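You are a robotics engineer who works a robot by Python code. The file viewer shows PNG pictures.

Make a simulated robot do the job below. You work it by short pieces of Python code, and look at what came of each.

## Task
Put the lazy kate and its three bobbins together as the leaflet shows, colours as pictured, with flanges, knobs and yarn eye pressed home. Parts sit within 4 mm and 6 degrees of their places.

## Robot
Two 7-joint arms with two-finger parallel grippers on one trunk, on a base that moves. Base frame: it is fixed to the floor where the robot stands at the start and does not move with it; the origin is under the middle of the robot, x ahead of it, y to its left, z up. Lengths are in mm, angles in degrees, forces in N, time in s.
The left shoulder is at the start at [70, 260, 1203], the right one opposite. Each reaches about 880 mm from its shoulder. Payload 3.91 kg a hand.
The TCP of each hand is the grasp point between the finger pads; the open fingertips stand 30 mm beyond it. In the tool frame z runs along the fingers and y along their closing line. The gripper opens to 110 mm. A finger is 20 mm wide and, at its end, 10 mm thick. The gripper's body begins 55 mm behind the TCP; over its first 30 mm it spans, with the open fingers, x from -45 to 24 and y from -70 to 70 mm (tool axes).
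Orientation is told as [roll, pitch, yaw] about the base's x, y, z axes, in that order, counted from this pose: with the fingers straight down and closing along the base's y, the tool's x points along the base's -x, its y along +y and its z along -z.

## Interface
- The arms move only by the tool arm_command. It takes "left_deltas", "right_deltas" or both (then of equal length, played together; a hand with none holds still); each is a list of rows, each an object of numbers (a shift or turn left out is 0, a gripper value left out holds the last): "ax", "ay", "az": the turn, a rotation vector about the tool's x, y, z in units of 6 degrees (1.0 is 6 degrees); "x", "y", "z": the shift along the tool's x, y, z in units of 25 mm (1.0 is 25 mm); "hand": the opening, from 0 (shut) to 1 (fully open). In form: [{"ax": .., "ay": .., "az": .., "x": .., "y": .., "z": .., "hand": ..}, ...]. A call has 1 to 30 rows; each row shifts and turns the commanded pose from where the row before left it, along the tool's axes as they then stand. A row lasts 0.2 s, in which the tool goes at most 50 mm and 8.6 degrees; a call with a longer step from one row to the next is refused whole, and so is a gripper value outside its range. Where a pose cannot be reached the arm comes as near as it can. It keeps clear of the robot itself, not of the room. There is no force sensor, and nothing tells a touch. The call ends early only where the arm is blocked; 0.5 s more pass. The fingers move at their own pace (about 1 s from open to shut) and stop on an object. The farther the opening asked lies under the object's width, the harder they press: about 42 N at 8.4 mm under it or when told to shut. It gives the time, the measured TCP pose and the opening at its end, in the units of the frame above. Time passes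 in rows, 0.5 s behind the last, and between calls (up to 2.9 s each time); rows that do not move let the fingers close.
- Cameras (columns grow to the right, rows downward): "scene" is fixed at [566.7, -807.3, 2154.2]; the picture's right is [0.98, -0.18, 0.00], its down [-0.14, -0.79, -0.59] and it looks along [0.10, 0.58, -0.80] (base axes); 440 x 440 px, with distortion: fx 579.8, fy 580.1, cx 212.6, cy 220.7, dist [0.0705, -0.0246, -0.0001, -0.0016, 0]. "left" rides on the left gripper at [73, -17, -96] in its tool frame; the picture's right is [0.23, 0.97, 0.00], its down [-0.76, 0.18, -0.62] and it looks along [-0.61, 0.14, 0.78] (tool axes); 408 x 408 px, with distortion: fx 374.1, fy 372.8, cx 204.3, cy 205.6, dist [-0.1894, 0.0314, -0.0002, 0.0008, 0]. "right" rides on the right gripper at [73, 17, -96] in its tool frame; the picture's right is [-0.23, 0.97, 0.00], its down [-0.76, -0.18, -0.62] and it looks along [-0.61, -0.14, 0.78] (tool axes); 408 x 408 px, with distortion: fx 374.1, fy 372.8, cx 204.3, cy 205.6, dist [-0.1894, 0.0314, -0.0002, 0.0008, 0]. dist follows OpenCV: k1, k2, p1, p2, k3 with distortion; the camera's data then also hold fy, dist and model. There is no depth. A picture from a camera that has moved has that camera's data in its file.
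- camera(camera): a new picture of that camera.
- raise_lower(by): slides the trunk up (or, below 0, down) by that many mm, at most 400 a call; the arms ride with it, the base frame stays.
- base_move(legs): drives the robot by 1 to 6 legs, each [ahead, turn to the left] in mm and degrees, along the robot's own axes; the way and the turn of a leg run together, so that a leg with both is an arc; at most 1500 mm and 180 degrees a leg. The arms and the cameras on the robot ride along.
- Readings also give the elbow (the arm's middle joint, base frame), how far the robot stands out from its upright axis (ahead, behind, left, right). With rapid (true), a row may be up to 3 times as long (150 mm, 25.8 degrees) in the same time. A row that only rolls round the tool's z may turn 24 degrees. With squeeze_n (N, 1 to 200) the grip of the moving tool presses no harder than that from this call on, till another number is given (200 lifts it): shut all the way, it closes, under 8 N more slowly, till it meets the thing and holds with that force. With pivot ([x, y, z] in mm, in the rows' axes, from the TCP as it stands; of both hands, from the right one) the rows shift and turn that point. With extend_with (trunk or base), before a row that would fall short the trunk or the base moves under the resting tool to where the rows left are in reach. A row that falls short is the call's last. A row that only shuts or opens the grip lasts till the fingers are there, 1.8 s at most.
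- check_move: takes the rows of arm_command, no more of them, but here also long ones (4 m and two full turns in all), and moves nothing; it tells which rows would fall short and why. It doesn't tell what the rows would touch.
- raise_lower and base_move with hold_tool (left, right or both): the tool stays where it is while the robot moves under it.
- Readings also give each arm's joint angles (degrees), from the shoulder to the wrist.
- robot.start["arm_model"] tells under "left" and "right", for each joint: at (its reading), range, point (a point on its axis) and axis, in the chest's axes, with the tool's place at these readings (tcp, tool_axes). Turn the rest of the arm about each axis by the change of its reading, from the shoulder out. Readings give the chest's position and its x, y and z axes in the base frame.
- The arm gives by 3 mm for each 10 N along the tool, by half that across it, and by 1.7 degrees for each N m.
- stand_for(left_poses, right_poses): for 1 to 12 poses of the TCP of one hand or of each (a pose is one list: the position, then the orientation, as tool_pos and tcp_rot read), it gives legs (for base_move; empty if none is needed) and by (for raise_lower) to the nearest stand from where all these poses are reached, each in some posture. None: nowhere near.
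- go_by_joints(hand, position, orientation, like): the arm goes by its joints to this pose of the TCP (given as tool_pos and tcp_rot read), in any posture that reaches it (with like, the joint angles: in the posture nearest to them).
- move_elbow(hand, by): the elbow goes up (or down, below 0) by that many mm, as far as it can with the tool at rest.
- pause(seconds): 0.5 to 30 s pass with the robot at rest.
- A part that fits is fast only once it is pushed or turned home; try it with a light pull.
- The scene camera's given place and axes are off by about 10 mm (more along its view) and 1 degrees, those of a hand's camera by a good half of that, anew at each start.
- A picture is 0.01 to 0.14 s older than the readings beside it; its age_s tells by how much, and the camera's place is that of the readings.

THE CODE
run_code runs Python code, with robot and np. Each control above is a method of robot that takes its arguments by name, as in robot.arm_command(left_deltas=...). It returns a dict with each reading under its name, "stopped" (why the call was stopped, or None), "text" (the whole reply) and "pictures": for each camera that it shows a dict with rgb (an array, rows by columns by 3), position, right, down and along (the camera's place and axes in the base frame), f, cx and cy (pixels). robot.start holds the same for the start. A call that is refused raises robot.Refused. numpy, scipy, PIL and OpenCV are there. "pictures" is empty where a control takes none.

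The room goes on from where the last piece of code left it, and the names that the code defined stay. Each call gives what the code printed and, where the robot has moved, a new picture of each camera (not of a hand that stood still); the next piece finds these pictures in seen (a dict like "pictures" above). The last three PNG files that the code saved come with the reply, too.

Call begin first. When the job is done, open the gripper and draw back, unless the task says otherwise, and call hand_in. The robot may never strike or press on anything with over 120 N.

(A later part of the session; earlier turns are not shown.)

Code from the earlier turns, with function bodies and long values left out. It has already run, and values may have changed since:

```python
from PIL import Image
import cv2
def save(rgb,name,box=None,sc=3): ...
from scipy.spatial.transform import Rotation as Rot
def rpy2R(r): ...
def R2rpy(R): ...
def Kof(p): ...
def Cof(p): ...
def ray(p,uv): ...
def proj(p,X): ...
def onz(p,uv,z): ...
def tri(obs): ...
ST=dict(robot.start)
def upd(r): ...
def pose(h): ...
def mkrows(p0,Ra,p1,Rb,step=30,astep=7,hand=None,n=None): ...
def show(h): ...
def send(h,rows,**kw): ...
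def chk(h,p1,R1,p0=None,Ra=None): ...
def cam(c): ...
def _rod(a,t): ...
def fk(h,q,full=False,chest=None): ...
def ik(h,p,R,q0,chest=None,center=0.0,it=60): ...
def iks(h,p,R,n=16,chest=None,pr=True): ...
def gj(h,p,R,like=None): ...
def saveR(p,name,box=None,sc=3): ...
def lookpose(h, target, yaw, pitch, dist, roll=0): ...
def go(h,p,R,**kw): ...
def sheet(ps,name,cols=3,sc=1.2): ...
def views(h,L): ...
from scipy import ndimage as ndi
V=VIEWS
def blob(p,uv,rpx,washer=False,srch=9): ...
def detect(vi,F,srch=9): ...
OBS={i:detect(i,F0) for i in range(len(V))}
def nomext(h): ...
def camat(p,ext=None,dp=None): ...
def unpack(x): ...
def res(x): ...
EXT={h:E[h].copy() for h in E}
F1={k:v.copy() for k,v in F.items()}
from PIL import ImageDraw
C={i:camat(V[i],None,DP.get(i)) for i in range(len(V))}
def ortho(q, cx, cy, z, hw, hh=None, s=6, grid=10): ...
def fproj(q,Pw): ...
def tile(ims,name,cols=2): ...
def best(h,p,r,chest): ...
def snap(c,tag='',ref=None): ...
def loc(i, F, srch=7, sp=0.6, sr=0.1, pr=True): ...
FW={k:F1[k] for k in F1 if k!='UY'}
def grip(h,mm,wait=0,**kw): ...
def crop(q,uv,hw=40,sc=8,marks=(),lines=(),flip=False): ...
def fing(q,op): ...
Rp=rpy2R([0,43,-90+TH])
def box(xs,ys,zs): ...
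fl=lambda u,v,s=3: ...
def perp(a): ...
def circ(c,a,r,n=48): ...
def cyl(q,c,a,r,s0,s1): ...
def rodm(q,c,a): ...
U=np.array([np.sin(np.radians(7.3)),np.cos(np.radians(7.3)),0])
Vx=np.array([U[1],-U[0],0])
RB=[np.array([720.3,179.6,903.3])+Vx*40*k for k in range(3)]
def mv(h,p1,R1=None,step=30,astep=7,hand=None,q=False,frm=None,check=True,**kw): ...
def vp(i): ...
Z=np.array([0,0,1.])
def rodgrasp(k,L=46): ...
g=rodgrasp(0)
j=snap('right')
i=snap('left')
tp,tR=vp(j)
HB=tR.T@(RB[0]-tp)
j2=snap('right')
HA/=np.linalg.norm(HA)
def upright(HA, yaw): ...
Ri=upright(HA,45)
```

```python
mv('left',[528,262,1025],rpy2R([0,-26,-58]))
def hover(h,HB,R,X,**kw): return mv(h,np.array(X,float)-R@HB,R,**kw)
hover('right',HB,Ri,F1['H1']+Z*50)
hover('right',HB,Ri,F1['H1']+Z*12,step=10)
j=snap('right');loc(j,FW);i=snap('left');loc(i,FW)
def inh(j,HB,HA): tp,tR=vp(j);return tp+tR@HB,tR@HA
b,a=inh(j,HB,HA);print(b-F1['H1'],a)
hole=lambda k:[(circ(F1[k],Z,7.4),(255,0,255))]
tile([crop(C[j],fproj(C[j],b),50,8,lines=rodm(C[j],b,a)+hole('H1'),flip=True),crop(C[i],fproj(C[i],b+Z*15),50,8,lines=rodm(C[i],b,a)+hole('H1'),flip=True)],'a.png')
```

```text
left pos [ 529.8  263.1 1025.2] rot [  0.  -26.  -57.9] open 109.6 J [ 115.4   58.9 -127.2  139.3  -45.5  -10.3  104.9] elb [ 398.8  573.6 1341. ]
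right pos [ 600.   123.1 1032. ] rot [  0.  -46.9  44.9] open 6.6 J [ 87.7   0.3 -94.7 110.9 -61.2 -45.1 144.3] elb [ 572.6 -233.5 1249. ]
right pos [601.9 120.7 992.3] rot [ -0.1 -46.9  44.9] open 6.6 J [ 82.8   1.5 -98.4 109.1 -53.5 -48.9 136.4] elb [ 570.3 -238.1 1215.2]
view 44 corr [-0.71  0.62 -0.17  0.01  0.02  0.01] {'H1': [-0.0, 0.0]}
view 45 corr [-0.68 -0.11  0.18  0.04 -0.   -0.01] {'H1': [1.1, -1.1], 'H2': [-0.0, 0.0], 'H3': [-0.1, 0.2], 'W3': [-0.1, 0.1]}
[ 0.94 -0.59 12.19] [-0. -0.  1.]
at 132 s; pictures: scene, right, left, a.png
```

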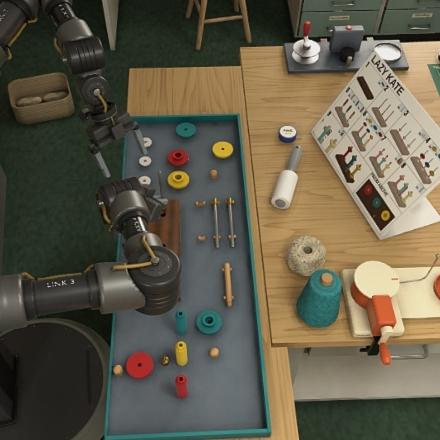

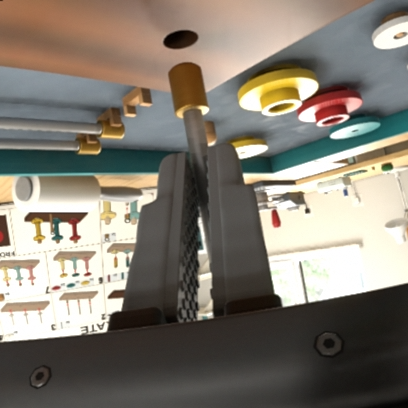

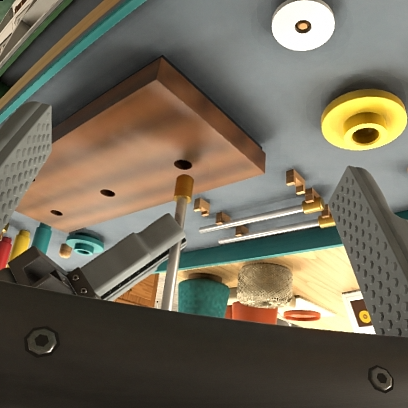

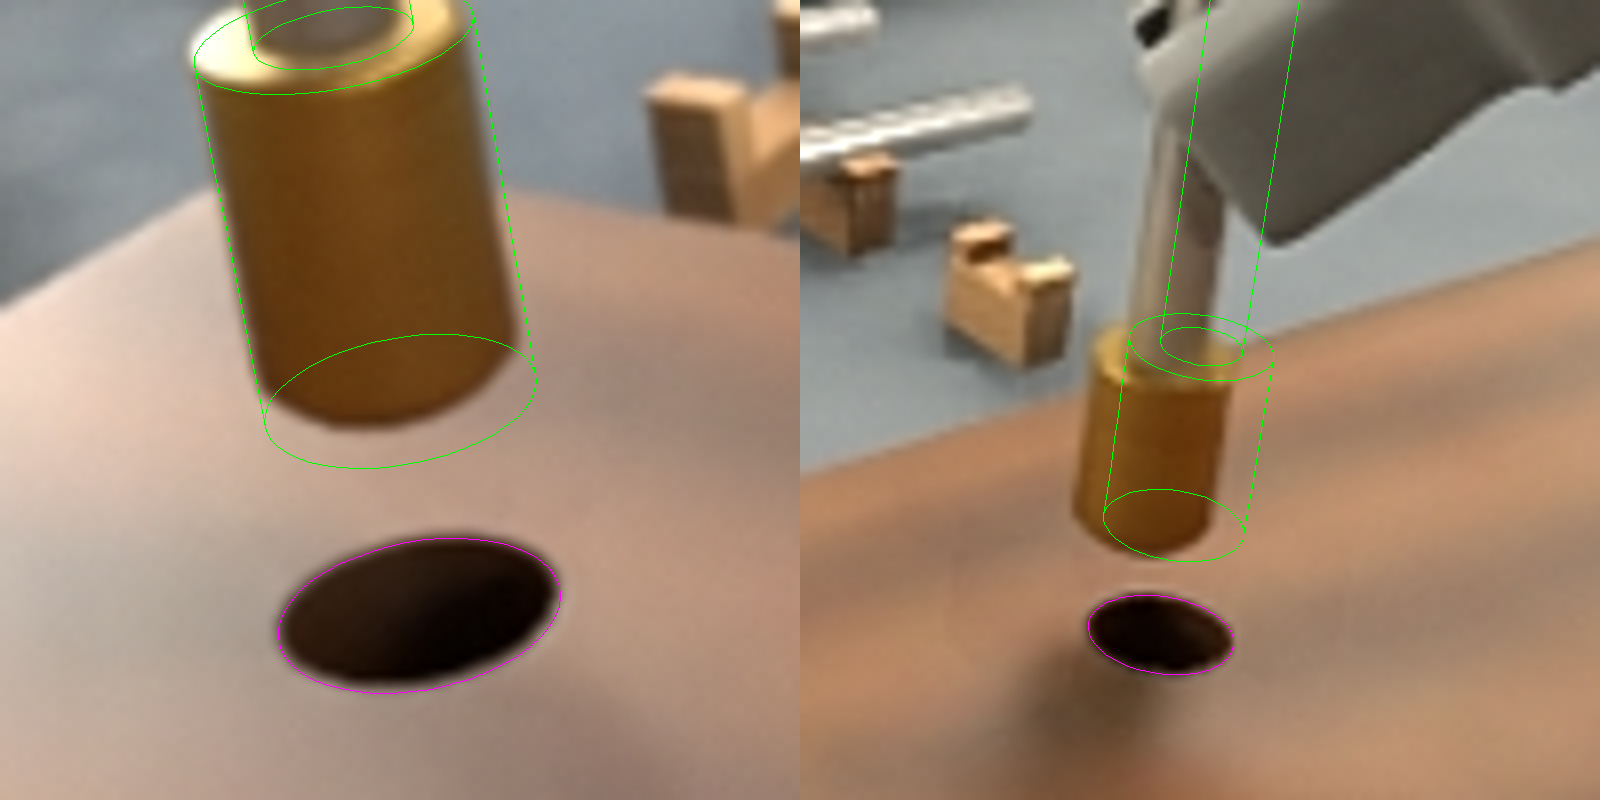

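```python
from scipy.sparse import lil_matrix
def detC(i,F,srch=5):
    keep=V[i];V[i]=C[i]
    try: return detect(i,F,srch)
    finally: V[i]=keep
for i in (28,29,30,37,38,39,41,43,44,45):
    OBS[i]=detC(i,FW)
OBS[1].pop('UY',None);OBS[8].pop('UY',None)
for i in OBS:
    if i>27:print(i,list(OBS[i]))
def bundle(OBS,Fi,EXTi,sp=0.55,sr=0.09):
    keys=[k for k in Fi if sum(k in o for o in OBS.values())>=2];vis=[i for i in OBS if any(k in keys for k in OBS[i])];nk=len(keys)
    def unpack(x): return {'left':x[:6],'right':x[6:12]},dict(zip(keys,x[12:12+3*nk].reshape(-1,3))),dict(zip(vis,x[12+3*nk:].reshape(-1,6)))
    KS={i:[k for k in OBS[i] if k in keys] for i in vis}
    def rv(i,e,d,X):
        q=camat(V[i],e,d);return ((fproj(q,X)-np.array([OBS[i][k] for k in KS[i]]))/0.2).ravel()
    x=np.r_[EXTi['left'],EXTi['right'],np.array([Fi[k] for k in keys]).ravel(),np.zeros(6*len(vis))]
    for it in range(5):
        E,F,D=unpack(x);Js=[];rs=[]
        for n,i in enumerate(vis):
            h=V[i]['cam'];X=np.array([F[k] for k in KS[i]]);r=rv(i,E[h],D[i],X);J=np.zeros((len(r),len(x)));eo=0 if h=='left' else 6
            for a in range(6):
                dd=np.zeros(6);dd[a]=1e-3;J[:,eo+a]=(rv(i,E[h]+dd,D[i],X)-r)/1e-3;J[:,12+3*nk+6*n+a]=(rv(i,E[h],D[i]+dd,X)-r)/1e-3
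            for a in range(3):
                g=(rv(i,E[h],D[i],X+np.eye(3)[a]*1e-3)-r)/1e-3
                for m,k in enumerate(KS[i]):J[2*m:2*m+2,12+3*keys.index(k)+a]=g[2*m:2*m+2]
            w=1/np.sqrt(1+(r/2)**2) if it else np.ones(len(r));Js.append(J*w[:,None]);rs.append(r*w)
        W=np.r_[1/np.array([5,5,5,1,1,1]*2),np.zeros(3*nk),np.tile(1/np.array([sp]*3+[sr]*3),len(vis))]
        J=np.vstack(Js+[np.diag(W)]);r=np.r_[np.concatenate(rs),W*x];H=J.T@J;x=x-np.linalg.solve(H,J.T@r)
    print('cost',r@r/2,'sd',np.sqrt(np.diag(np.linalg.inv(H)))[:12]);return unpack(x)
E,F,D=bundle(OBS,F1,EXT);print(E);print(F)
for i in D:
    if i>27:print(i,D[i])
```

```text
28 ['H1', 'H2', 'H3', 'H4']
29 ['H1', 'H2', 'H3', 'H4', 'CT']
30 ['H1', 'H2', 'H4', 'W2', 'W3']
37 ['H1', 'H2', 'H3', 'H4', 'CT']
38 ['H1', 'W3']
39 []
41 []
43 ['H1']
44 ['H1', 'UT']
45 ['H1', 'H2', 'H3', 'W3']
cost 58.23964446175834 sd [0.37 0.39 0.55 0.06 0.07 0.05 0.32 0.31 0.52 0.05 0.05 0.05]
{'left': array([-2.26,  3.59,  5.6 ,  0.45,  0.04,  0.29]), 'right': array([ 4.93,  1.08,  0.26, -0.65,  0.37,  0.46])}
{'H1': array([612.98, 134.69, 916.28]), 'H2': array([600.28,  35.43, 916.29]), 'H3': array([587.6 , -63.84, 916.28]), 'H4': array([531.38,  -6.05, 916.43]), 'W1': array([595.68, 422.88, 899.47]), 'W2': array([586.05, 348.49, 899.42]), 'W3': array([576.46, 274.05, 899.41]), 'UT': array([719.87, 451.18, 902.82]), 'UR': array([ 511.62, -265.42,  902.46]), 'CR': array([ 597.25, -344.2 ,  981.56]), 'CY': array([ 607.01, -269.74,  981.44]), 'CT': array([ 616.66, -195.23,  981.5 ])}
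28 [-0.64 -0.11 -0.1  -0.04  0.06  0.07]
29 [-0.24 -0.33 -0.93 -0.1   0.02 -0.06]
30 [ 0.9  -0.09 -0.09  0.01 -0.1   0.08]
37 [ 0.18 -0.48  0.07  0.04 -0.05 -0.07]
38 [ 0.32 -0.58  0.05  0.01 -0.    0.03]
43 [-0.63  0.71  0.5   0.03  0.04 -0.03]
44 [-0.73  0.5  -0.37 -0.01  0.04  0.06]
45 [-0.69 -0.04 -0.23  0.04  0.03  0.01]
at 132 s; pictures: none, as the robot has not moved
```

```python
EXT={h:E[h].copy() for h in E};F1.update({k:v.copy() for k,v in F.items()});FW={k:F1[k] for k in F1 if k!='UY'}
for i in range(len(V)):C[i]=camat(V[i],None,D.get(i))
FLOOR=888.8
def frame(q,c,a):
    a=np.array(a,float);a/=np.linalg.norm(a);w=q['position']-c;w=w-a*(w@a);w/=np.linalg.norm(w);return a,np.cross(a,w),w   # n = viewer's right
def sample(q,Pw):
    uv=fproj(q,Pw).astype(np.float32);return cv2.remap(np.asarray(q['rgb']).astype(np.float32),uv[...,0],uv[...,1],cv2.INTER_CUBIC)
def side(q,c,a,hw,s0,s1,s=10,grid=5,rs=()):
    c=np.array(c,float);a,n,w=frame(q,c,a);t=-hw+(np.arange(int(2*hw*s))+.5)/s;ss=s1-(np.arange(int((s1-s0)*s))+.5)/s
    im=Image.fromarray(sample(q,c+ss[:,None,None]*a+t[None,:,None]*n).clip(0,255).astype(np.uint8));d=ImageDraw.Draw(im,'RGBA')
    for v in np.arange(np.ceil(s0/grid)*grid,s1,grid):
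        y=(s1-v)*s;d.line([(0,y),(im.width,y)],fill=(0,255,0,50));d.text((1,y),str(int(v)),fill=(255,255,0))
    for v in np.arange(np.ceil(-hw/grid)*grid,hw,grid):
        x=(v+hw)*s;d.line([(x,0),(x,im.height)],fill=(0,255,0,130 if v==0 else 40));d.text((x+1,0),str(int(v)),fill=(255,255,0))
    for r in rs:
        for sg in(-1,1):d.line([((sg*r+hw)*s,0),((sg*r+hw)*s,im.height)],fill=(255,0,255,140))
    return im
def edges(q,c,a,r,s0,s1,m=3.5,tol=0.9):
    c=np.array(c,float);a,n,w=frame(q,c,a);t=np.arange(-r-m-1,r+m+1.01,0.05);ss=np.linspace(s0,s1,25)
    I=sample(q,c+ss[:,None,None]*a+t[None,:,None]*n)
    G=np.linalg.norm(ndi.gaussian_filter1d(I,4,axis=1,order=1),axis=2);g=np.sqrt(G).mean(0)
    best=None
    for dw in np.arange(-tol,tol+.01,0.05):
        k=int(round((2*r+dw)/0.05));sc=g[:-k]*g[k:];j=sc.argmax()
        if best is None or sc[j]>best[0]:best=(sc[j],j,k)
    _,j,k=best;off=(t[j]+t[j+k])/2
    return dict(off=off,wid=k*0.05,n=n,X=c+a*(s0+s1)/2+n*off,sc=best[0])
def meet(es,z):
    A=np.array([e['n'][:2] for e in es]);b=np.array([e['n'][:2]@e['X'][:2] for e in es]);return np.r_[np.linalg.lstsq(A,b,rcond=None)[0],z]
j,i=44,45
b,a=inh(j,HB,HA)
es=[edges(C[k],b,Z,6.8,4,16,m=5) for k in(j,i)];print([(e['off'],e['wid']) for e in es]);X=meet(es,b[2]);print(X-F1['H1'],X-b)
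for s0,s1 in((24,30),(62,75),(75,88)):
    e=edges(C[i],X,Z,3.9,s0,s1);print(s0,e['off'],e['wid'])
H=F1['H1']
tile([side(C[j],H,Z,15,-8,60,12,rs=[7]),side(C[i],H,Z,15,-8,110,7,rs=[7,4])],'a.png')
```

```text
[(np.float64(-0.47499999999982556), 13.450000000000001), (np.float64(-3.5749999999998696), 13.65)]
[ 3.39  1.57 12.85] [2.56 2.56 0.  ]
24 -0.19999999999988383 7.9
62 0.2750000000001229 7.25
75 0.3000000000001233 6.9
at 132 s; pictures: a.png
```

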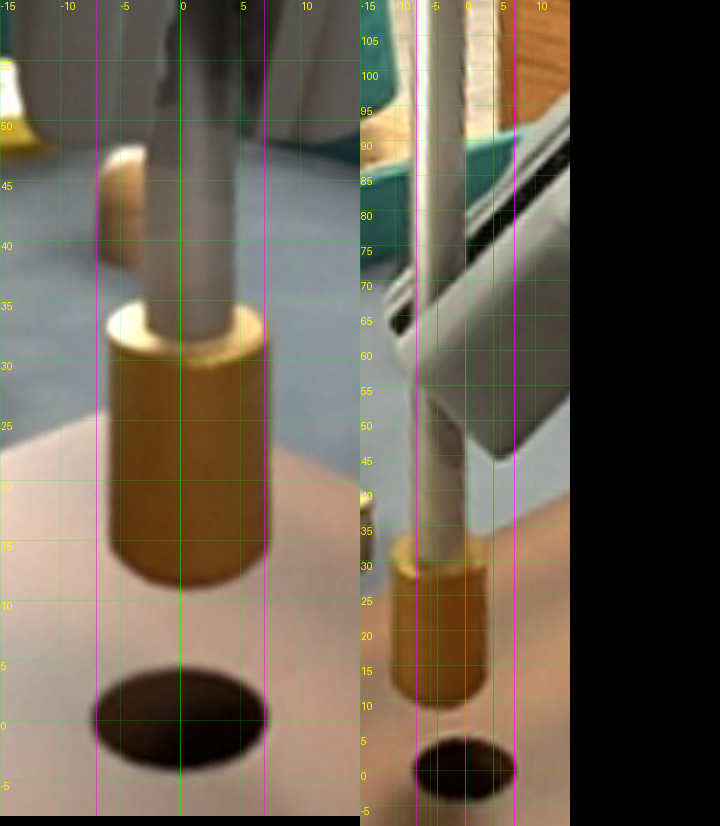

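```python
tp,tR=vp(44);HB=tR.T@(X-tp);print(HB)
def rel(h,d,step=5,**kw):
    p0,Ra=pose(h);return mv(h,p0+np.array(d,float),Ra,step=step,check=False,**kw)
def rodcheck(k,F,zb,obs='left',h='right',img=True,r=6.85):
    Fo={a:b for a,b in F.items() if a!=k}
    j=snap(h);i=snap(obs)
    loc(i,Fo if zb<14 else F,pr=False);loc(j,F if zb>6 else Fo,pr=False)
    H=F1[k];es=[edges(C[v],H+Z*zb,Z,r,5,15,m=4) for v in(j,i)]
    X=meet(es,H[2]+zb);print('offs',[(round(e['off'],2),round(e['wid'],2)) for e in es],'err',X-H,'by pose',inh(j,HB,HA)[0]-H)
    if img:tile([side(C[v],H,Z,14,-8,45,14,rs=[7]) for v in(j,i)],'a.png')
    return X-H
rel('right',[-3.39,-1.57,-5]);e=rodcheck('H1',FW,7.5)
```

```text
[31.2   0.01 58.55]
right pos [597.7 118.8 986.1] rot [  0.  -46.9  44.9] open 6.6 J [ 82.1   1.7 -98.8 109.5 -53.1 -49.7 136.1] elb [ 570.5 -243.6 1212. ]
no features
offs [(np.float64(0.53), 13.85), (np.float64(0.23), 13.85)] err [ 0.13 -0.56  7.5 ] by pose [-0.1  -0.76  7.04]
at 133 s; pictures: scene, right, a.png
```

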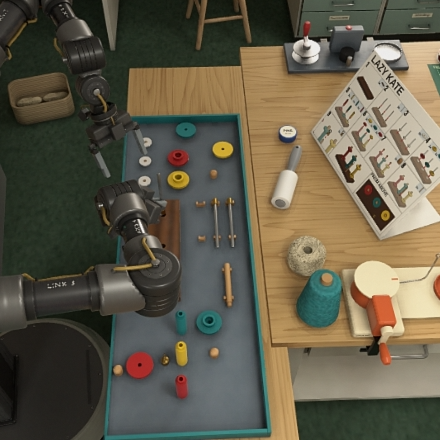

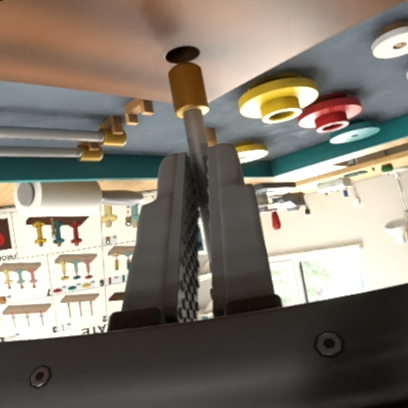

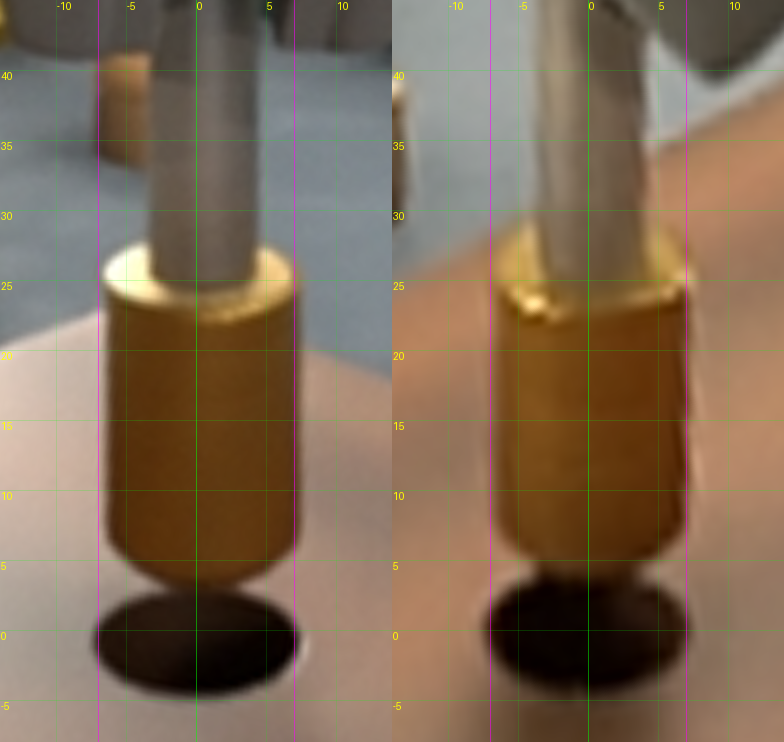

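```python
rel('right',[-0.13,0.56,-3],step=2)
rel('right',[0,0,-8],step=1.5)
j=snap('right');i=snap('left');loc(i,{a:b for a,b in FW.items() if a!='H1'});print(inh(j,HB,HA)[0]-F1['H1'])
tile([side(C[v],F1['H1'],Z,14,-8,45,14,rs=[7]) for v in(j,i)],'a.png')
```

```text
right pos [597.4 119.6 983.4] rot [  0.  -46.9  45. ] open 6.6 J [ 81.8   1.7 -99.  109.2 -52.6 -49.9 135.4] elb [ 563.9 -240.7 1209.4]
right pos [598.4 119.2 976.7] rot [  0.  -46.9  45. ] open 6.6 J [ 80.7   1.9 -99.7 108.6 -50.8 -50.5 133.5] elb [ 567.8 -241.5 1202.4]
view 49 corr [-0.78 -0.07 -0.24  0.01  0.03 -0.02] {'H2': [0.0, -0.0], 'H3': [0.0, 0.1], 'W3': [0.0, 0.0]}
[ 0.57 -0.33 -2.36]
at 135 s; pictures: scene, right, a.png
```

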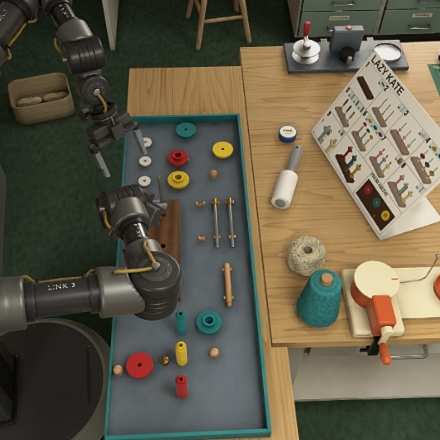

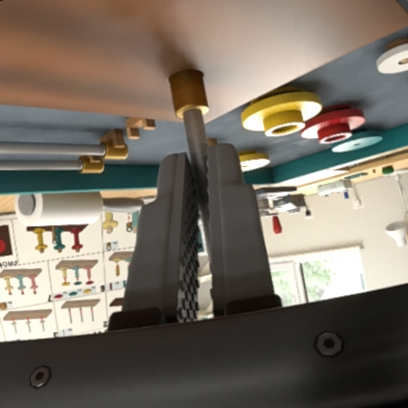

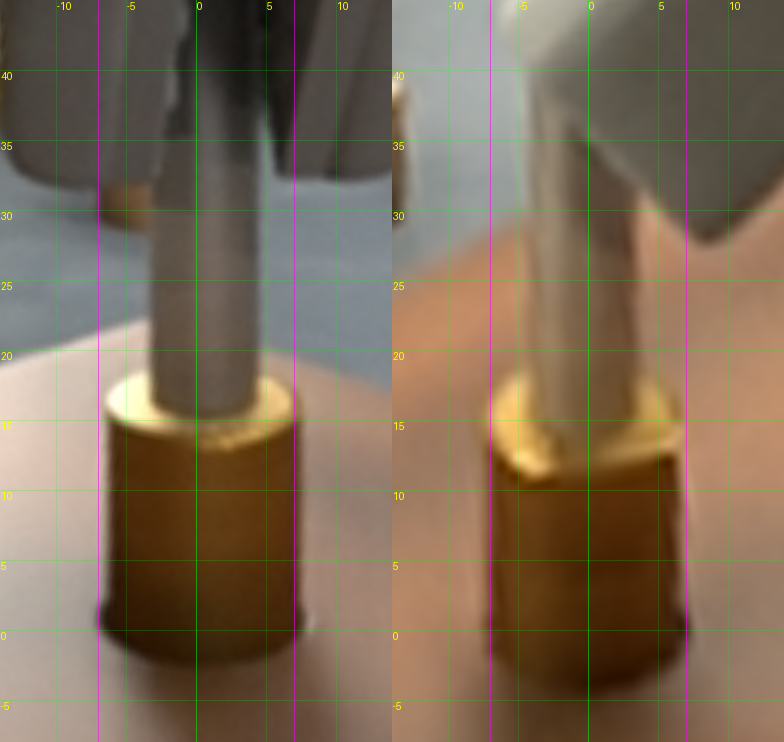

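```python
rel('right',[0,0,-12],step=2)
i=snap('left');loc(i,{a:b for a,b in FW.items() if a!='H1'});ims=[side(C[i],F1['H1'],Z,14,-8,30,14,rs=[7])]
rel('right',[0,0,-6],step=1.5)
j=snap('right');i=snap('left');loc(i,{a:b for a,b in FW.items() if a!='H1'});print(inh(j,HB,HA)[0]-F1['H1'])
tile(ims+[side(C[v],F1['H1'],Z,14,-8,30,14,rs=[7]) for v in(i,j)],'a.png',3)
```

```text
right pos [597.7 120.  961.9] rot [  0.  -46.9  44.8] open 6.6 J [  79.     2.4 -100.7  107.8  -47.7  -51.4  130.3] elb [ 565.9 -248.1 1188.3]
view 50 corr [-0.83 -0.01 -0.24 -0.    0.04 -0.02] {'H2': [0.0, 0.0], 'W3': [0.0, 0.0]}
right pos [598.1 117.6 960.6] rot [  0.  -47.2  45. ] open 6.6 J [  78.5    2.6 -101.   107.7  -46.5  -51.9  129. ] elb [ 562.4 -246.1 1187.1]
view 52 corr [ 0.46 -0.06 -0.01  0.06 -0.02 -0.03] {'H2': [0.0, 0.1], 'W3': [-0.0, -0.1]}
[  0.5   -1.7  -18.35]
at 138 s; pictures: scene, right, a.png
```

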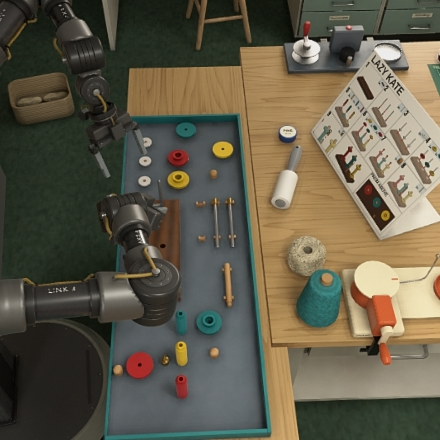

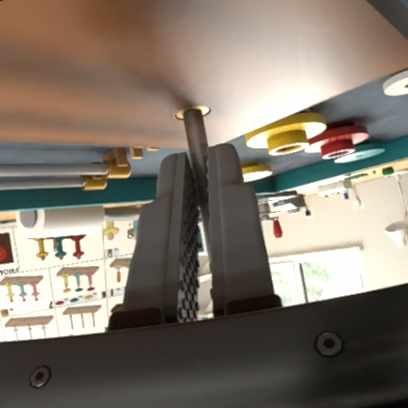

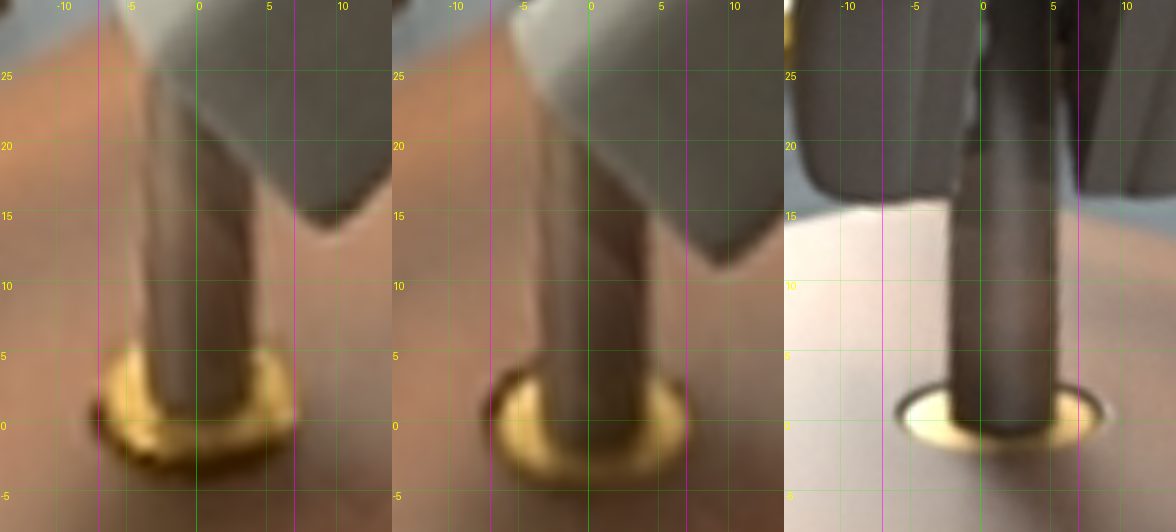

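```python
def back(h,d,**kw):
    p0,Ra=pose(h);return mv(h,p0-Ra[:,2]*d,Ra,**kw)
rel('right',[0,0,1]);grip('right',30);back('right',70,step=15)
j=snap('right');i=snap('left');loc(i,{a:b for a,b in FW.items() if a!='H1'})
tile([side(C[v],F1['H1'],Z,14,-8,150,6,grid=10,rs=[4]) for v in(i,j)],'a.png',3)
mv('right',[620,-20,1080],Ri)
mv('right',[660,-30,1090],rpy2R([0,-20,100]))
mv('right',[720,-30,1100],rpy2R([0,15,175]))
mv('right',[750,80,1030],Rp)
RB=[np.array([720.4,179.0,902.0])+Vx*40*k for k in range(3)]
def rodgrasp(k,L=46): return RB[k]-U*L-24.8*Rp[:,2]
g=rodgrasp(1);mv('right',g+Z*25,Rp,hand=26/110)
j=snap('right');i=snap('left');loc(i,{a:b for a,b in FW.items() if a!='H1'})
tile([crop(C[j],(204,140),130,3,lines=rodm(C[j],RB[1],-U)+fing(C[j],ST['right_opening'])),crop(C[i],fproj(C[i],g),65,6,lines=fing(C[j],ST['right_opening'])+rodm(C[i],RB[1],-U),flip=True)],'b.png')
```

```text
right pos [598.1 117.6 960.6] rot [  0.  -47.2  45. ] open 6.6 J [  78.5    2.6 -101.   107.7  -46.5  -51.9  129. ] elb [ 562.4 -246.1 1187.1]
right opening 29.8
right pos [ 561.1   84.5 1006.9] rot [  0.1 -46.6  44.8] open 29.8 J [ 85.3   2.8 -98.3 121.5 -65.6 -52.3 153. ] elb [ 569.8 -247.6 1233.1]
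view 54 corr [ 0.51 -0.11  0.09  0.02 -0.03  0.02] {'H2': [-0.0, -0.0], 'H3': [-0.0, 0.1], 'W3': [0.0, -0.0]}
right pos [ 620.5  -22.9 1079. ] rot [  0.1 -46.6  44.9] open 29.8 J [ 90.9  24.7 -91.  127.3 -59.5 -37.6 137.5] elb [ 550.8 -388.2 1283.4]
right pos [ 658.4  -29.  1089.6] rot [ -0.2 -19.9 100.2] open 29.8 J [101.9  15.2 -96.2  91.  -67.6  18.7  70.4] elb [ 560.4 -330.6 1344.5]
right pos [ 721.2  -29.9 1100.9] rot [ -0.1  15.2 175. ] open 29.8 J [ 115.4   -1.3 -118.    83.4  -64.2   13.3    0. ] elb [ 541.7 -224.9 1425.8]
right pos [ 750.7   80.1 1028.8] rot [ -0.2  42.9 -97.4] open 29.8 J [  99.1    4.3 -123.9   72.9  -14.8   21.3  -85.9] elb [ 570.9 -262.7 1316.9]
right pos [751.  111.8 945. ] rot [  0.1  43.4 -97.1] open 25.9 J [  88.7   -2.3 -125.8   61.   -11.9   20.8  -89.9] elb [ 567.5 -218.9 1245.2]
view 56 corr [ 0.56  0.14  0.55 -0.05 -0.04  0.06] {'H2': [0.0, -0.1], 'H3': [-0.0, -0.0], 'W3': [-0.0, 0.0]}
at 152 s; pictures: scene, right, a.png, b.png
```

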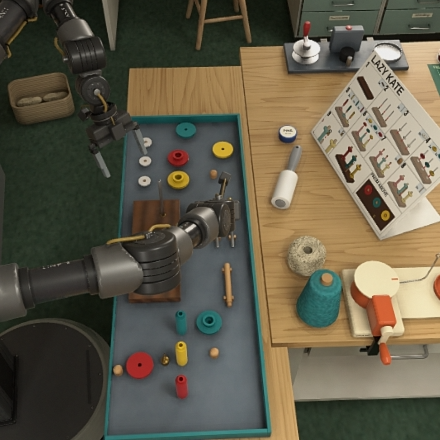

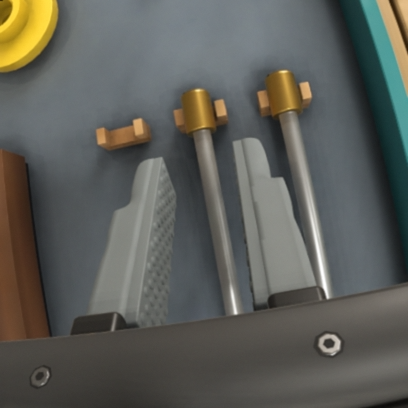

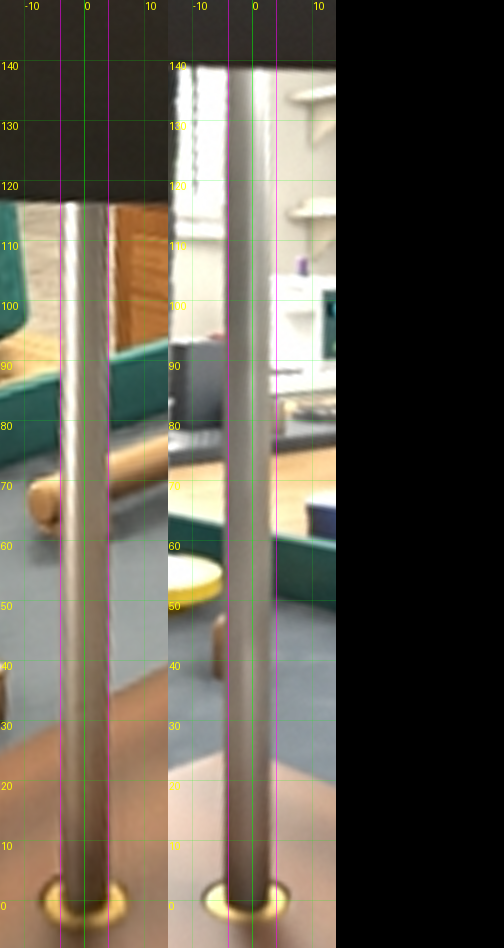

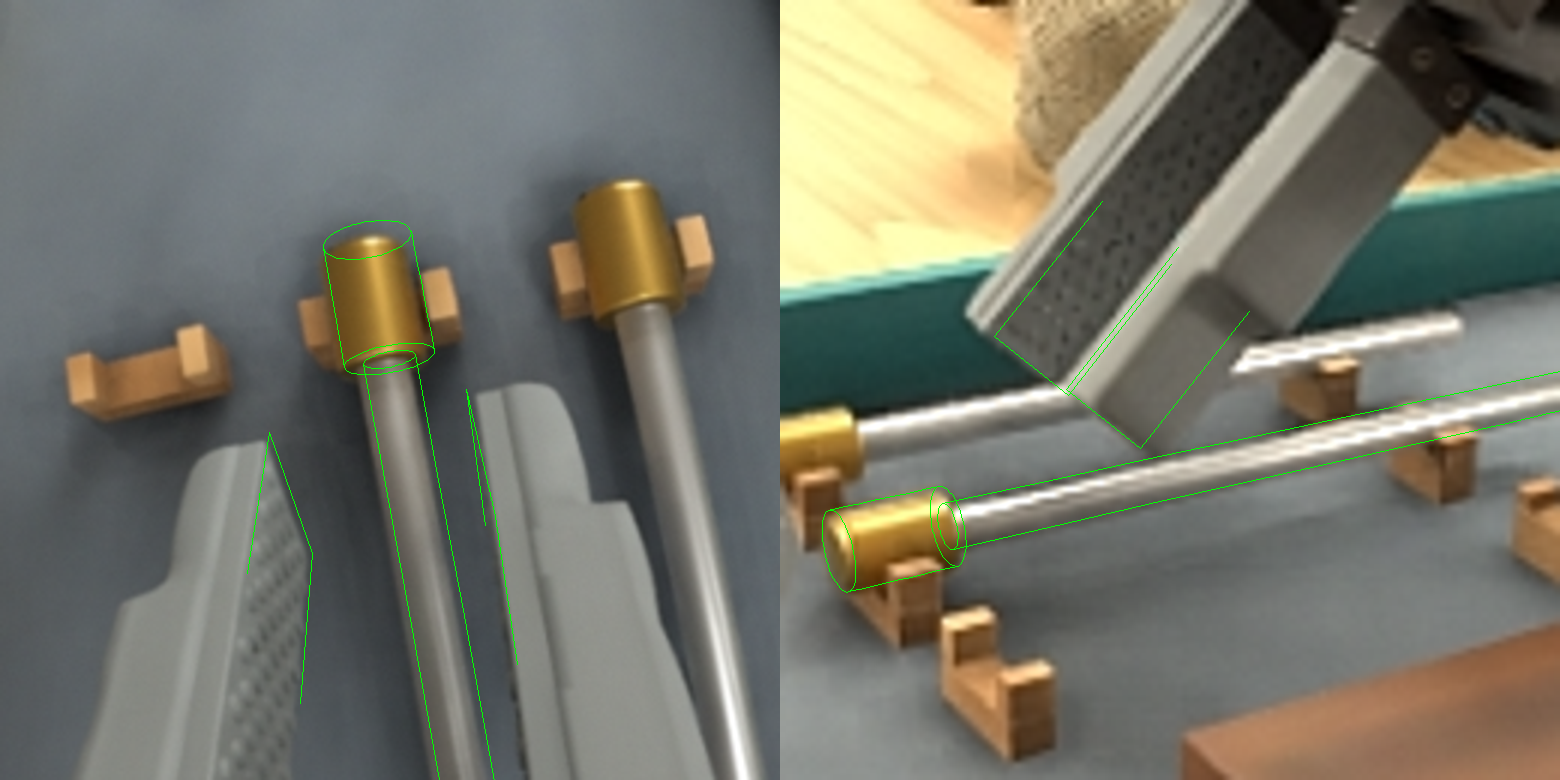

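```python
def pickrod(k):
    g=rodgrasp(k);mv('right',g+Z*0.3,Rp,step=10);grip('right',0)
    j=snap('right');tp,tR=vp(j);show('right')
    mv('right',tp+Z*60,tR,step=10)
    hb=tR.T@(RB[k]-tp);hb[1]=0;ha=tR.T@(-U);ha[1]=0;ha/=np.linalg.norm(ha);print('in hand',hb,ha);return hb,ha
HB,HA=pickrod(1)
assert 5<ST['right_opening']<9
Ri=upright(HA,45)
mv('right',[740,0,1090],Rp)
mv('right',[710,-60,1100],rpy2R([0,15,175]))
mv('right',[660,-70,1090],rpy2R([0,-20,100]))
mv('right',[630,-40,1050],Ri)
mv('left',[512,195,1025],rpy2R([0,-24,-58]))
hover('right',HB,Ri,F1['H2']+Z*50)
hover('right',HB,Ri,F1['H2']+Z*13,step=10)
FW.pop('H1');e=rodcheck('H2',FW,13)
```

```text
right pos [752.6 111.5 920.7] rot [  0.2  42.9 -97. ] open 25.9 J [  85.9   -3.4 -126.8   57.6  -11.4   21.6  -91.2] elb [ 569.8 -211.7 1233.1]
right opening 6.9
right pos [752.6 111.8 920.7] rot [  0.1  42.9 -97. ] open 6.9 J [  85.9   -3.4 -126.8   57.5  -11.4   21.6  -91.2] elb [ 569.8 -211.7 1233.1]
right pos [752.2 113.1 979.8] rot [  0.1  42.8 -97. ] open 6.9 J [  92.7   -1.3 -124.2   64.4  -14.5   21.1  -88.2] elb [ 571.4 -226.7 1278.7]
in hand [33.1   0.   56.29] [-0.73  0.   -0.68]
right pos [ 738.5   -2.2 1092.3] rot [ -0.1  42.9 -97.6] open 6.9 J [ 107.    17.  -122.1   85.7  -18.5   22.9  -87.5] elb [ 550.7 -344.6 1371.2]
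right pos [ 711.4  -58.5 1099. ] rot [ -0.1  15.1 174.7] open 6.9 J [ 115.6    3.7 -116.9   89.6  -65.    10.7    0.7] elb [ 543.4 -256.4 1428.3]
right pos [ 658.8  -70.7 1090.4] rot [  0.5 -20.1 100.1] open 6.9 J [102.8  20.8 -98.2  94.  -66.8  20.5  68. ] elb [ 549.3 -365.7 1349.7]
right pos [ 632.8  -39.9 1050.1] rot [ -0.7 -47.2  45.5] open 6.9 J [ 87.7  28.9 -92.4 125.9 -53.3 -38.7 128.2] elb [ 535.6 -416.7 1252.1]
left pos [ 512.6  194.4 1024.6] rot [ -0.2 -24.  -58.2] open 109.6 J [ 111.4   43.9 -121.   143.7  -48.5  -17.   123.3] elb [ 471.2  503.1 1358.5]
right pos [ 586.    23.  1030.5] rot [  0.2 -46.9  44.8] open 6.9 J [ 87.5  15.1 -95.9 127.3 -61.1 -47.6 144.8] elb [ 568.6 -329.1 1247.8]
right pos [589.3  22.2 990.6] rot [ -0.1 -47.7  45.1] open 6.9 J [ 80.9  17.2 -97.6 124.5 -52.8 -52.2 132.8] elb [ 559.8 -342.2 1203.5]
offs [(np.float64(0.95), 13.4), (np.float64(-2.7), 13.7)] err [ 2.65  0.87 13.  ] by pose [ 2.69  0.64 12.1 ]
at 170 s; pictures: scene, right, left, a.png
```

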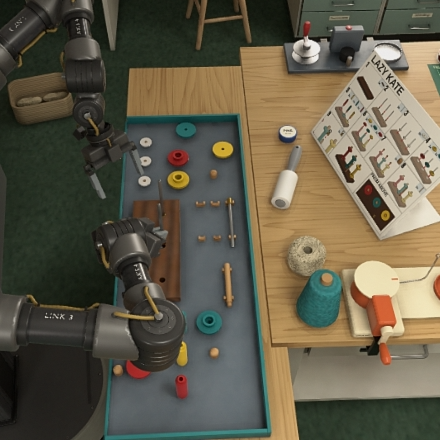

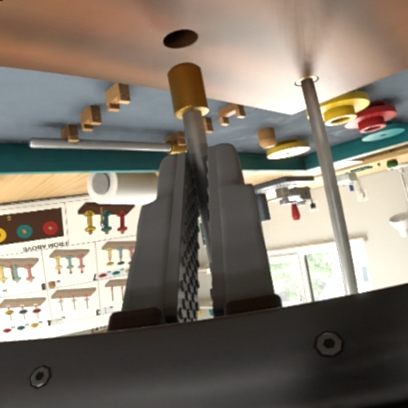

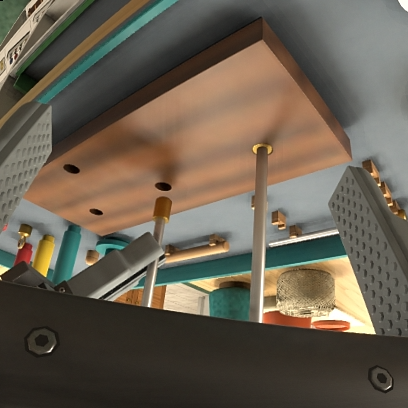

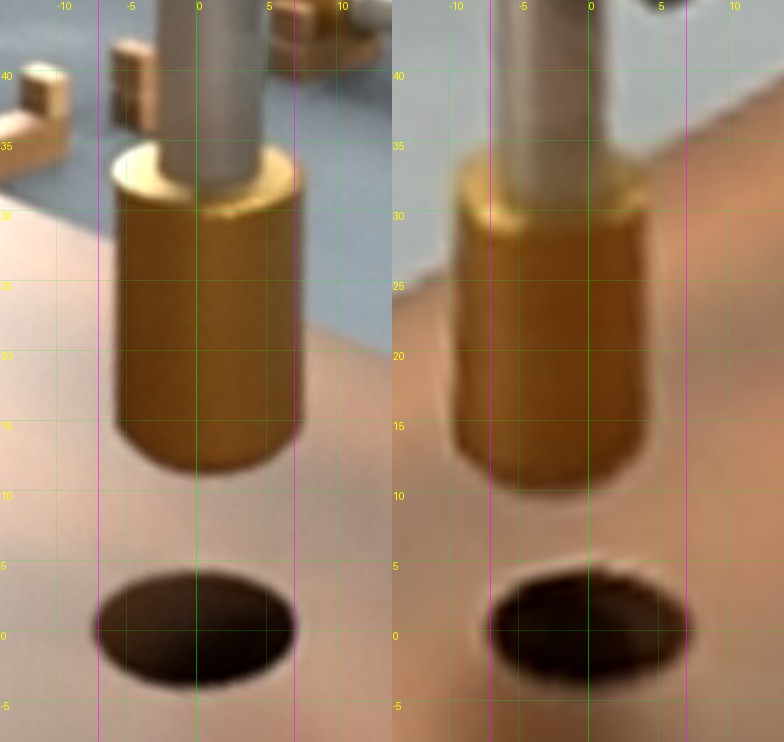

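```python
j=len(V)-2
hover('right',HB,Ri,F1['H2']+Z*10,frm=vp(j),step=3)
e=rodcheck('H2',FW,10,img=False)
rel('right',[-e[0],-e[1],-2]);e=rodcheck('H2',FW,8)
```

```text
right pos [586.5  22.5 989.2] rot [  0.  -46.7  45. ] open 6.9 J [ 81.3  16.7 -97.8 124.5 -53.9 -51.6 134.4] elb [ 558.5 -337.  1207.2]
offs [(np.float64(-0.5), 13.7), (np.float64(-0.25), 13.6)] err [-0.07  0.58 10.  ] by pose [-0.55 -0.06 10.61]
right pos [587.   21.7 987.5] rot [  0.  -46.9  44.9] open 6.9 J [ 81.   16.9 -97.8 124.5 -53.5 -51.8 133.8] elb [ 557.1 -341.2 1204.8]
offs [(np.float64(0.0), 13.7), (np.float64(0.15), 13.6)] err [-0.12 -0.09  8.  ] by pose [-0.26 -0.43  8.74]
at 171 s; pictures: scene, right, a.png
```

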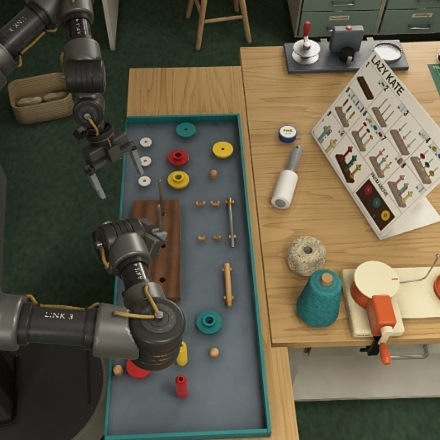

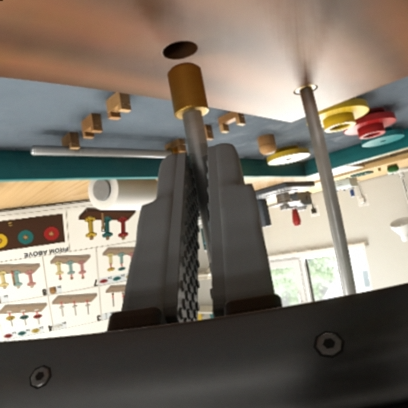

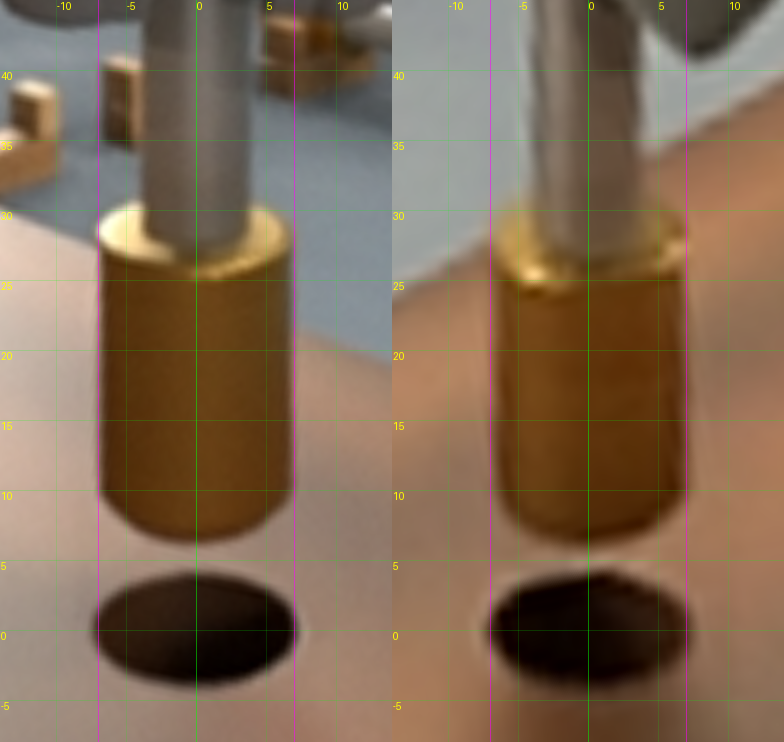

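```python
def sink(k,h0):
    z0=pose('right')[0][2];Fo={a:b for a,b in FW.items() if a!=k}
    rel('right',[0,0,-(h0+6)],step=1.5)
    dz=z0-pose('right')[0][2];print('went',dz)
    if dz>h0+4:
        rel('right',[0,0,-16],step=2);print('went',z0-pose('right')[0][2])
    j=snap('right');i=snap('left');loc(i,Fo)
    tile([side(C[v],F1[k],Z,14,-8,30,14,rs=[7]) for v in(i,j)],'a.png',3)
sink('H2',9)
```

```text
right pos [586.5  20.7 971.5] rot [  0.1 -46.9  44.9] open 6.9 J [ 78.   17.8 -98.  123.3 -50.  -53.1 128.5] elb [ 555.  -344.4 1185.1]
went 16.0
right pos [586.   21.2 958.8] rot [  0.  -47.3  44.9] open 6.9 J [ 74.9  18.9 -98.1 122.1 -45.3 -54.5 122. ] elb [ 549.4 -353.1 1165.8]
went 28.700000000000045
view 65 corr [-0.3  -0.36  0.36 -0.04  0.02 -0.04] {'H3': [0.0, 0.1], 'H4': [0.1, -0.1]}
at 175 s; pictures: scene, right, a.png
```

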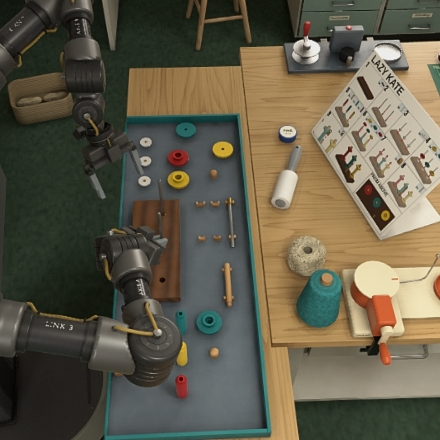

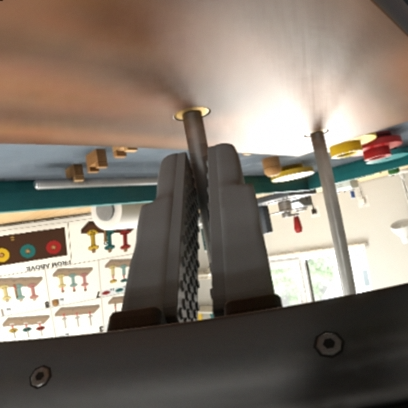

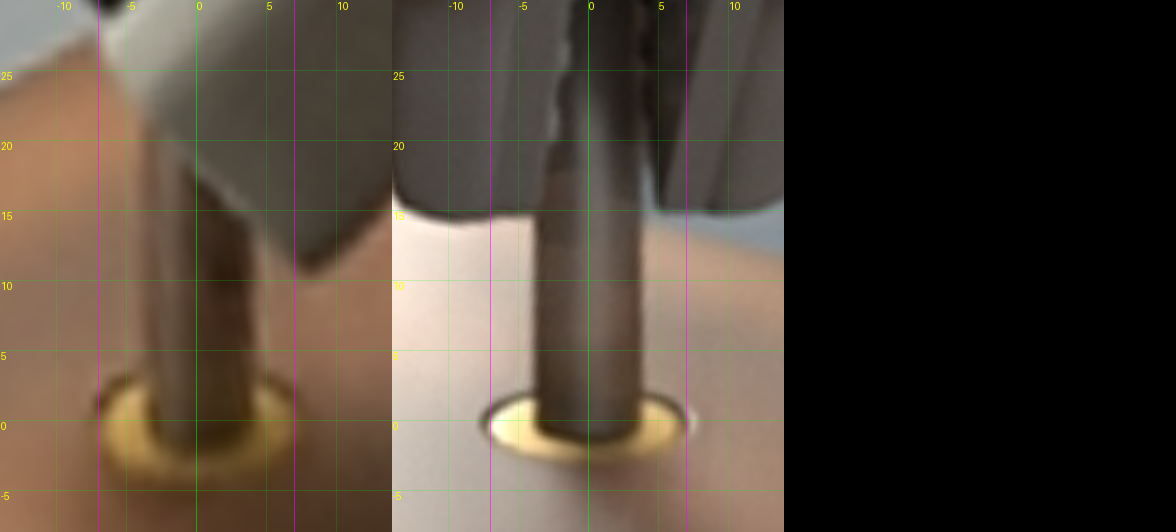

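```python
FW.pop('H2')
grip('right',30);back('right',70,step=15)
mv('right',[610,-90,1100],Ri)
mv('right',[680,-100,1110],rpy2R([0,-20,100]))
mv('right',[750,-70,1110],rpy2R([0,15,175]))
mv('right',[785,70,1030],Rp)
g=rodgrasp(2);mv('right',g+Z*25,Rp,hand=26/110)
HB,HA=pickrod(2)
assert 5<ST['right_opening']<9
Ri=upright(HA,38)
mv('right',[780,-20,1090],Rp)
mv('right',[750,-100,1110],rpy2R([0,15,175]))
mv('right',[690,-130,1110],rpy2R([0,-20,100]))
mv('right',[640,-110,1090],Ri)
print(chk('right',F1['H3']+Z*50-Ri@HB,Ri),chk('right',F1['H3']-Z*22-Ri@HB,Ri))
for p,r in [([500,150,1025],[0,-22,-72]),([505,130,1020],[0,-20,-70])]:print(chk('left',p,rpy2R(r)))
```

```text
right opening 29.6
right pos [ 549.9  -14.7 1004. ] rot [  0.3 -46.8  44.6] open 29.6 J [  85.7   18.4 -100.6  136.   -62.1  -54.6  149.3] elb [ 560.6 -350.5 1234.1]
right pos [ 609.2  -90.3 1100.3] rot [ -0.3 -46.9  45.2] open 29.6 J [ 96.   36.7 -90.8 135.2 -58.1 -31.4 135.9] elb [ 512.4 -460.1 1301.2]
right pos [ 679.8 -100.9 1110.4] rot [ -0.2 -20.4 100.1] open 29.6 J [104.7  23.1 -98.   90.4 -69.1  23.7  62.5] elb [ 541.7 -382.3 1358.9]
right pos [ 749.9  -67.5 1109.8] rot [  0.5  15.  175.4] open 29.6 J [ 115.9    1.9 -120.3   79.4  -63.8   15.8   -7.6] elb [ 542.8 -244.7 1424.9]
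right pos [ 785.2   70.  1030.1] rot [ -0.2  43.1 -97.4] open 29.6 J [  97.8    2.7 -125.2   63.   -14.    29.1  -87.6] elb [ 572.7 -253.8 1309.3]
right pos [792.4 106.3 946.8] rot [ -0.2  43.1 -97.4] open 25.8 J [  86.4   -6.2 -127.6   45.8  -11.5   31.9  -90.7] elb [ 566.9 -194.4 1232.9]
right pos [792.2 106.8 919.1] rot [  0.4  43.1 -97.1] open 25.8 J [  83.    -7.5 -128.7   41.8  -10.4   32.2  -92.1] elb [ 560.4 -184.6 1212.3]
right opening 6.8
right pos [792.5 106.3 919.2] rot [  0.4  42.9 -96.9] open 6.8 J [  83.    -7.4 -128.7   41.9  -10.4   32.2  -92.1] elb [ 558.9 -185.8 1209.5]
right pos [792.6 104.7 979.5] rot [  0.4  43.1 -97. ] open 6.8 J [  90.6   -4.4 -126.2   51.   -13.1   30.4  -89.5] elb [ 569.3 -205.4 1260.3]
in hand [34.41  0.   55.45] [-0.73  0.   -0.68]
right pos [ 778.5  -17.6 1088.2] rot [ -0.2  43.  -97.5] open 6.8 J [ 105.8   15.3 -124.5   75.5  -16.7   30.8  -89.8] elb [ 556.9 -336.9 1357.4]
right pos [ 750.6 -101.5 1111.6] rot [  0.1  15.1 175. ] open 6.8 J [ 117.     6.6 -120.1   83.   -64.2   14.8   -8.6] elb [ 539.9 -276.6 1424.2]
right pos [ 689.7 -129.  1109.9] rot [  0.  -20.2  99.8] open 6.8 J [105.5  25.7 -98.8  88.6 -70.7  25.5  58.2] elb [ 536.5 -399.1 1359.2]
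right pos [ 639.3 -111.1 1090. ] rot [  0.4 -47.2  37.9] open 6.8 J [ 93.6  38.2 -90.9 131.4 -58.3 -34.3 136.1] elb [ 509.3 -470.3 1289.6]
every row is in reach every row is in reach
every row is in reach
every row is in reach
at 203 s; pictures: scene, right
```

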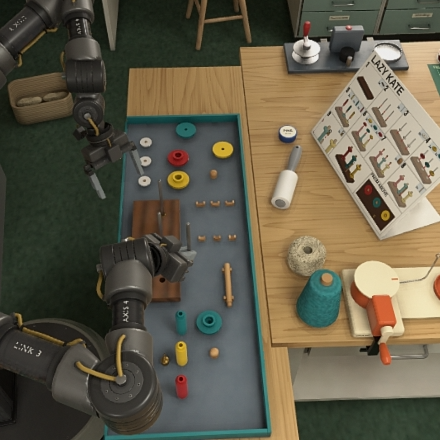

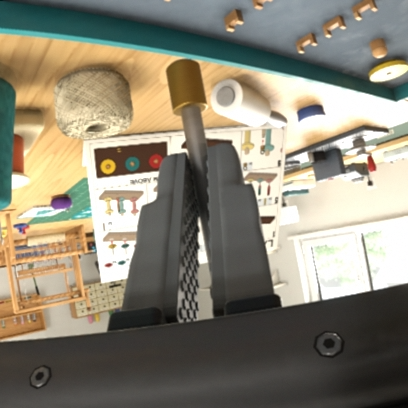

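```python
mv('left',[497,135,1020],rpy2R([0,-20,-70]))
hover('right',HB,Ri,F1['H3']+Z*50)
hover('right',HB,Ri,F1['H3']+Z*14,step=10)
e=rodcheck('H3',FW,14,img=False)
hover('right',HB,Ri,F1['H3']+Z*11,frm=vp(len(V)-2),step=3)
e=rodcheck('H3',FW,11,img=False)
rel('right',[-e[0],-e[1],-2]);e=rodcheck('H3',FW,9)
```

```text
left pos [ 498.6  135.5 1019.7] rot [  0.1 -20.  -69.8] open 109.6 J [ 110.4   30.  -119.4  141.5  -48.2  -14.7  124. ] elb [ 518.7  421.9 1374.3]
right pos [ 574.1  -73.3 1030. ] rot [ -0.2 -46.8  37.9] open 6.8 J [ 89.9  25.9 -99.8 139.5 -66.3 -52.1 155.9] elb [ 544.9 -398.5 1264.4]
right pos [572.6 -75.3 992.5] rot [ -0.2 -47.3  38.3] open 6.8 J [ 79.   30.1 -96.5 136.1 -58.9 -56.8 139.2] elb [ 531.1 -424.5 1201.4]
offs [(np.float64(1.1), 13.8), (np.float64(-0.22), 13.75)] err [ 0.67 -0.88 14.  ] by pose [-0.04 -1.47 13.82]
right pos [575.  -71.4 990.3] rot [  0.4 -46.9  37.9] open 6.8 J [ 80.3  29.5 -97.4 135.8 -58.5 -55.9 140.2] elb [ 534.4 -421.1 1203.3]
offs [(np.float64(-1.22), 13.55), (np.float64(-2.22), 13.85)] err [ 1.4   2.24 11.  ] by pose [ 0.93  1.91 10.99]
right pos [572.9 -75.7 987.8] rot [  0.3 -46.7  38. ] open 6.8 J [ 79.6  30.2 -97.3 136.  -57.9 -56.2 139. ] elb [ 529.6 -423.1 1200.4]
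offs [(np.float64(0.8), 13.9), (np.float64(0.65), 13.8)] err [-0.22 -1.07  9.  ] by pose [-0.95 -1.59  9.16]
at 208 s; pictures: scene, right, left, a.png
```

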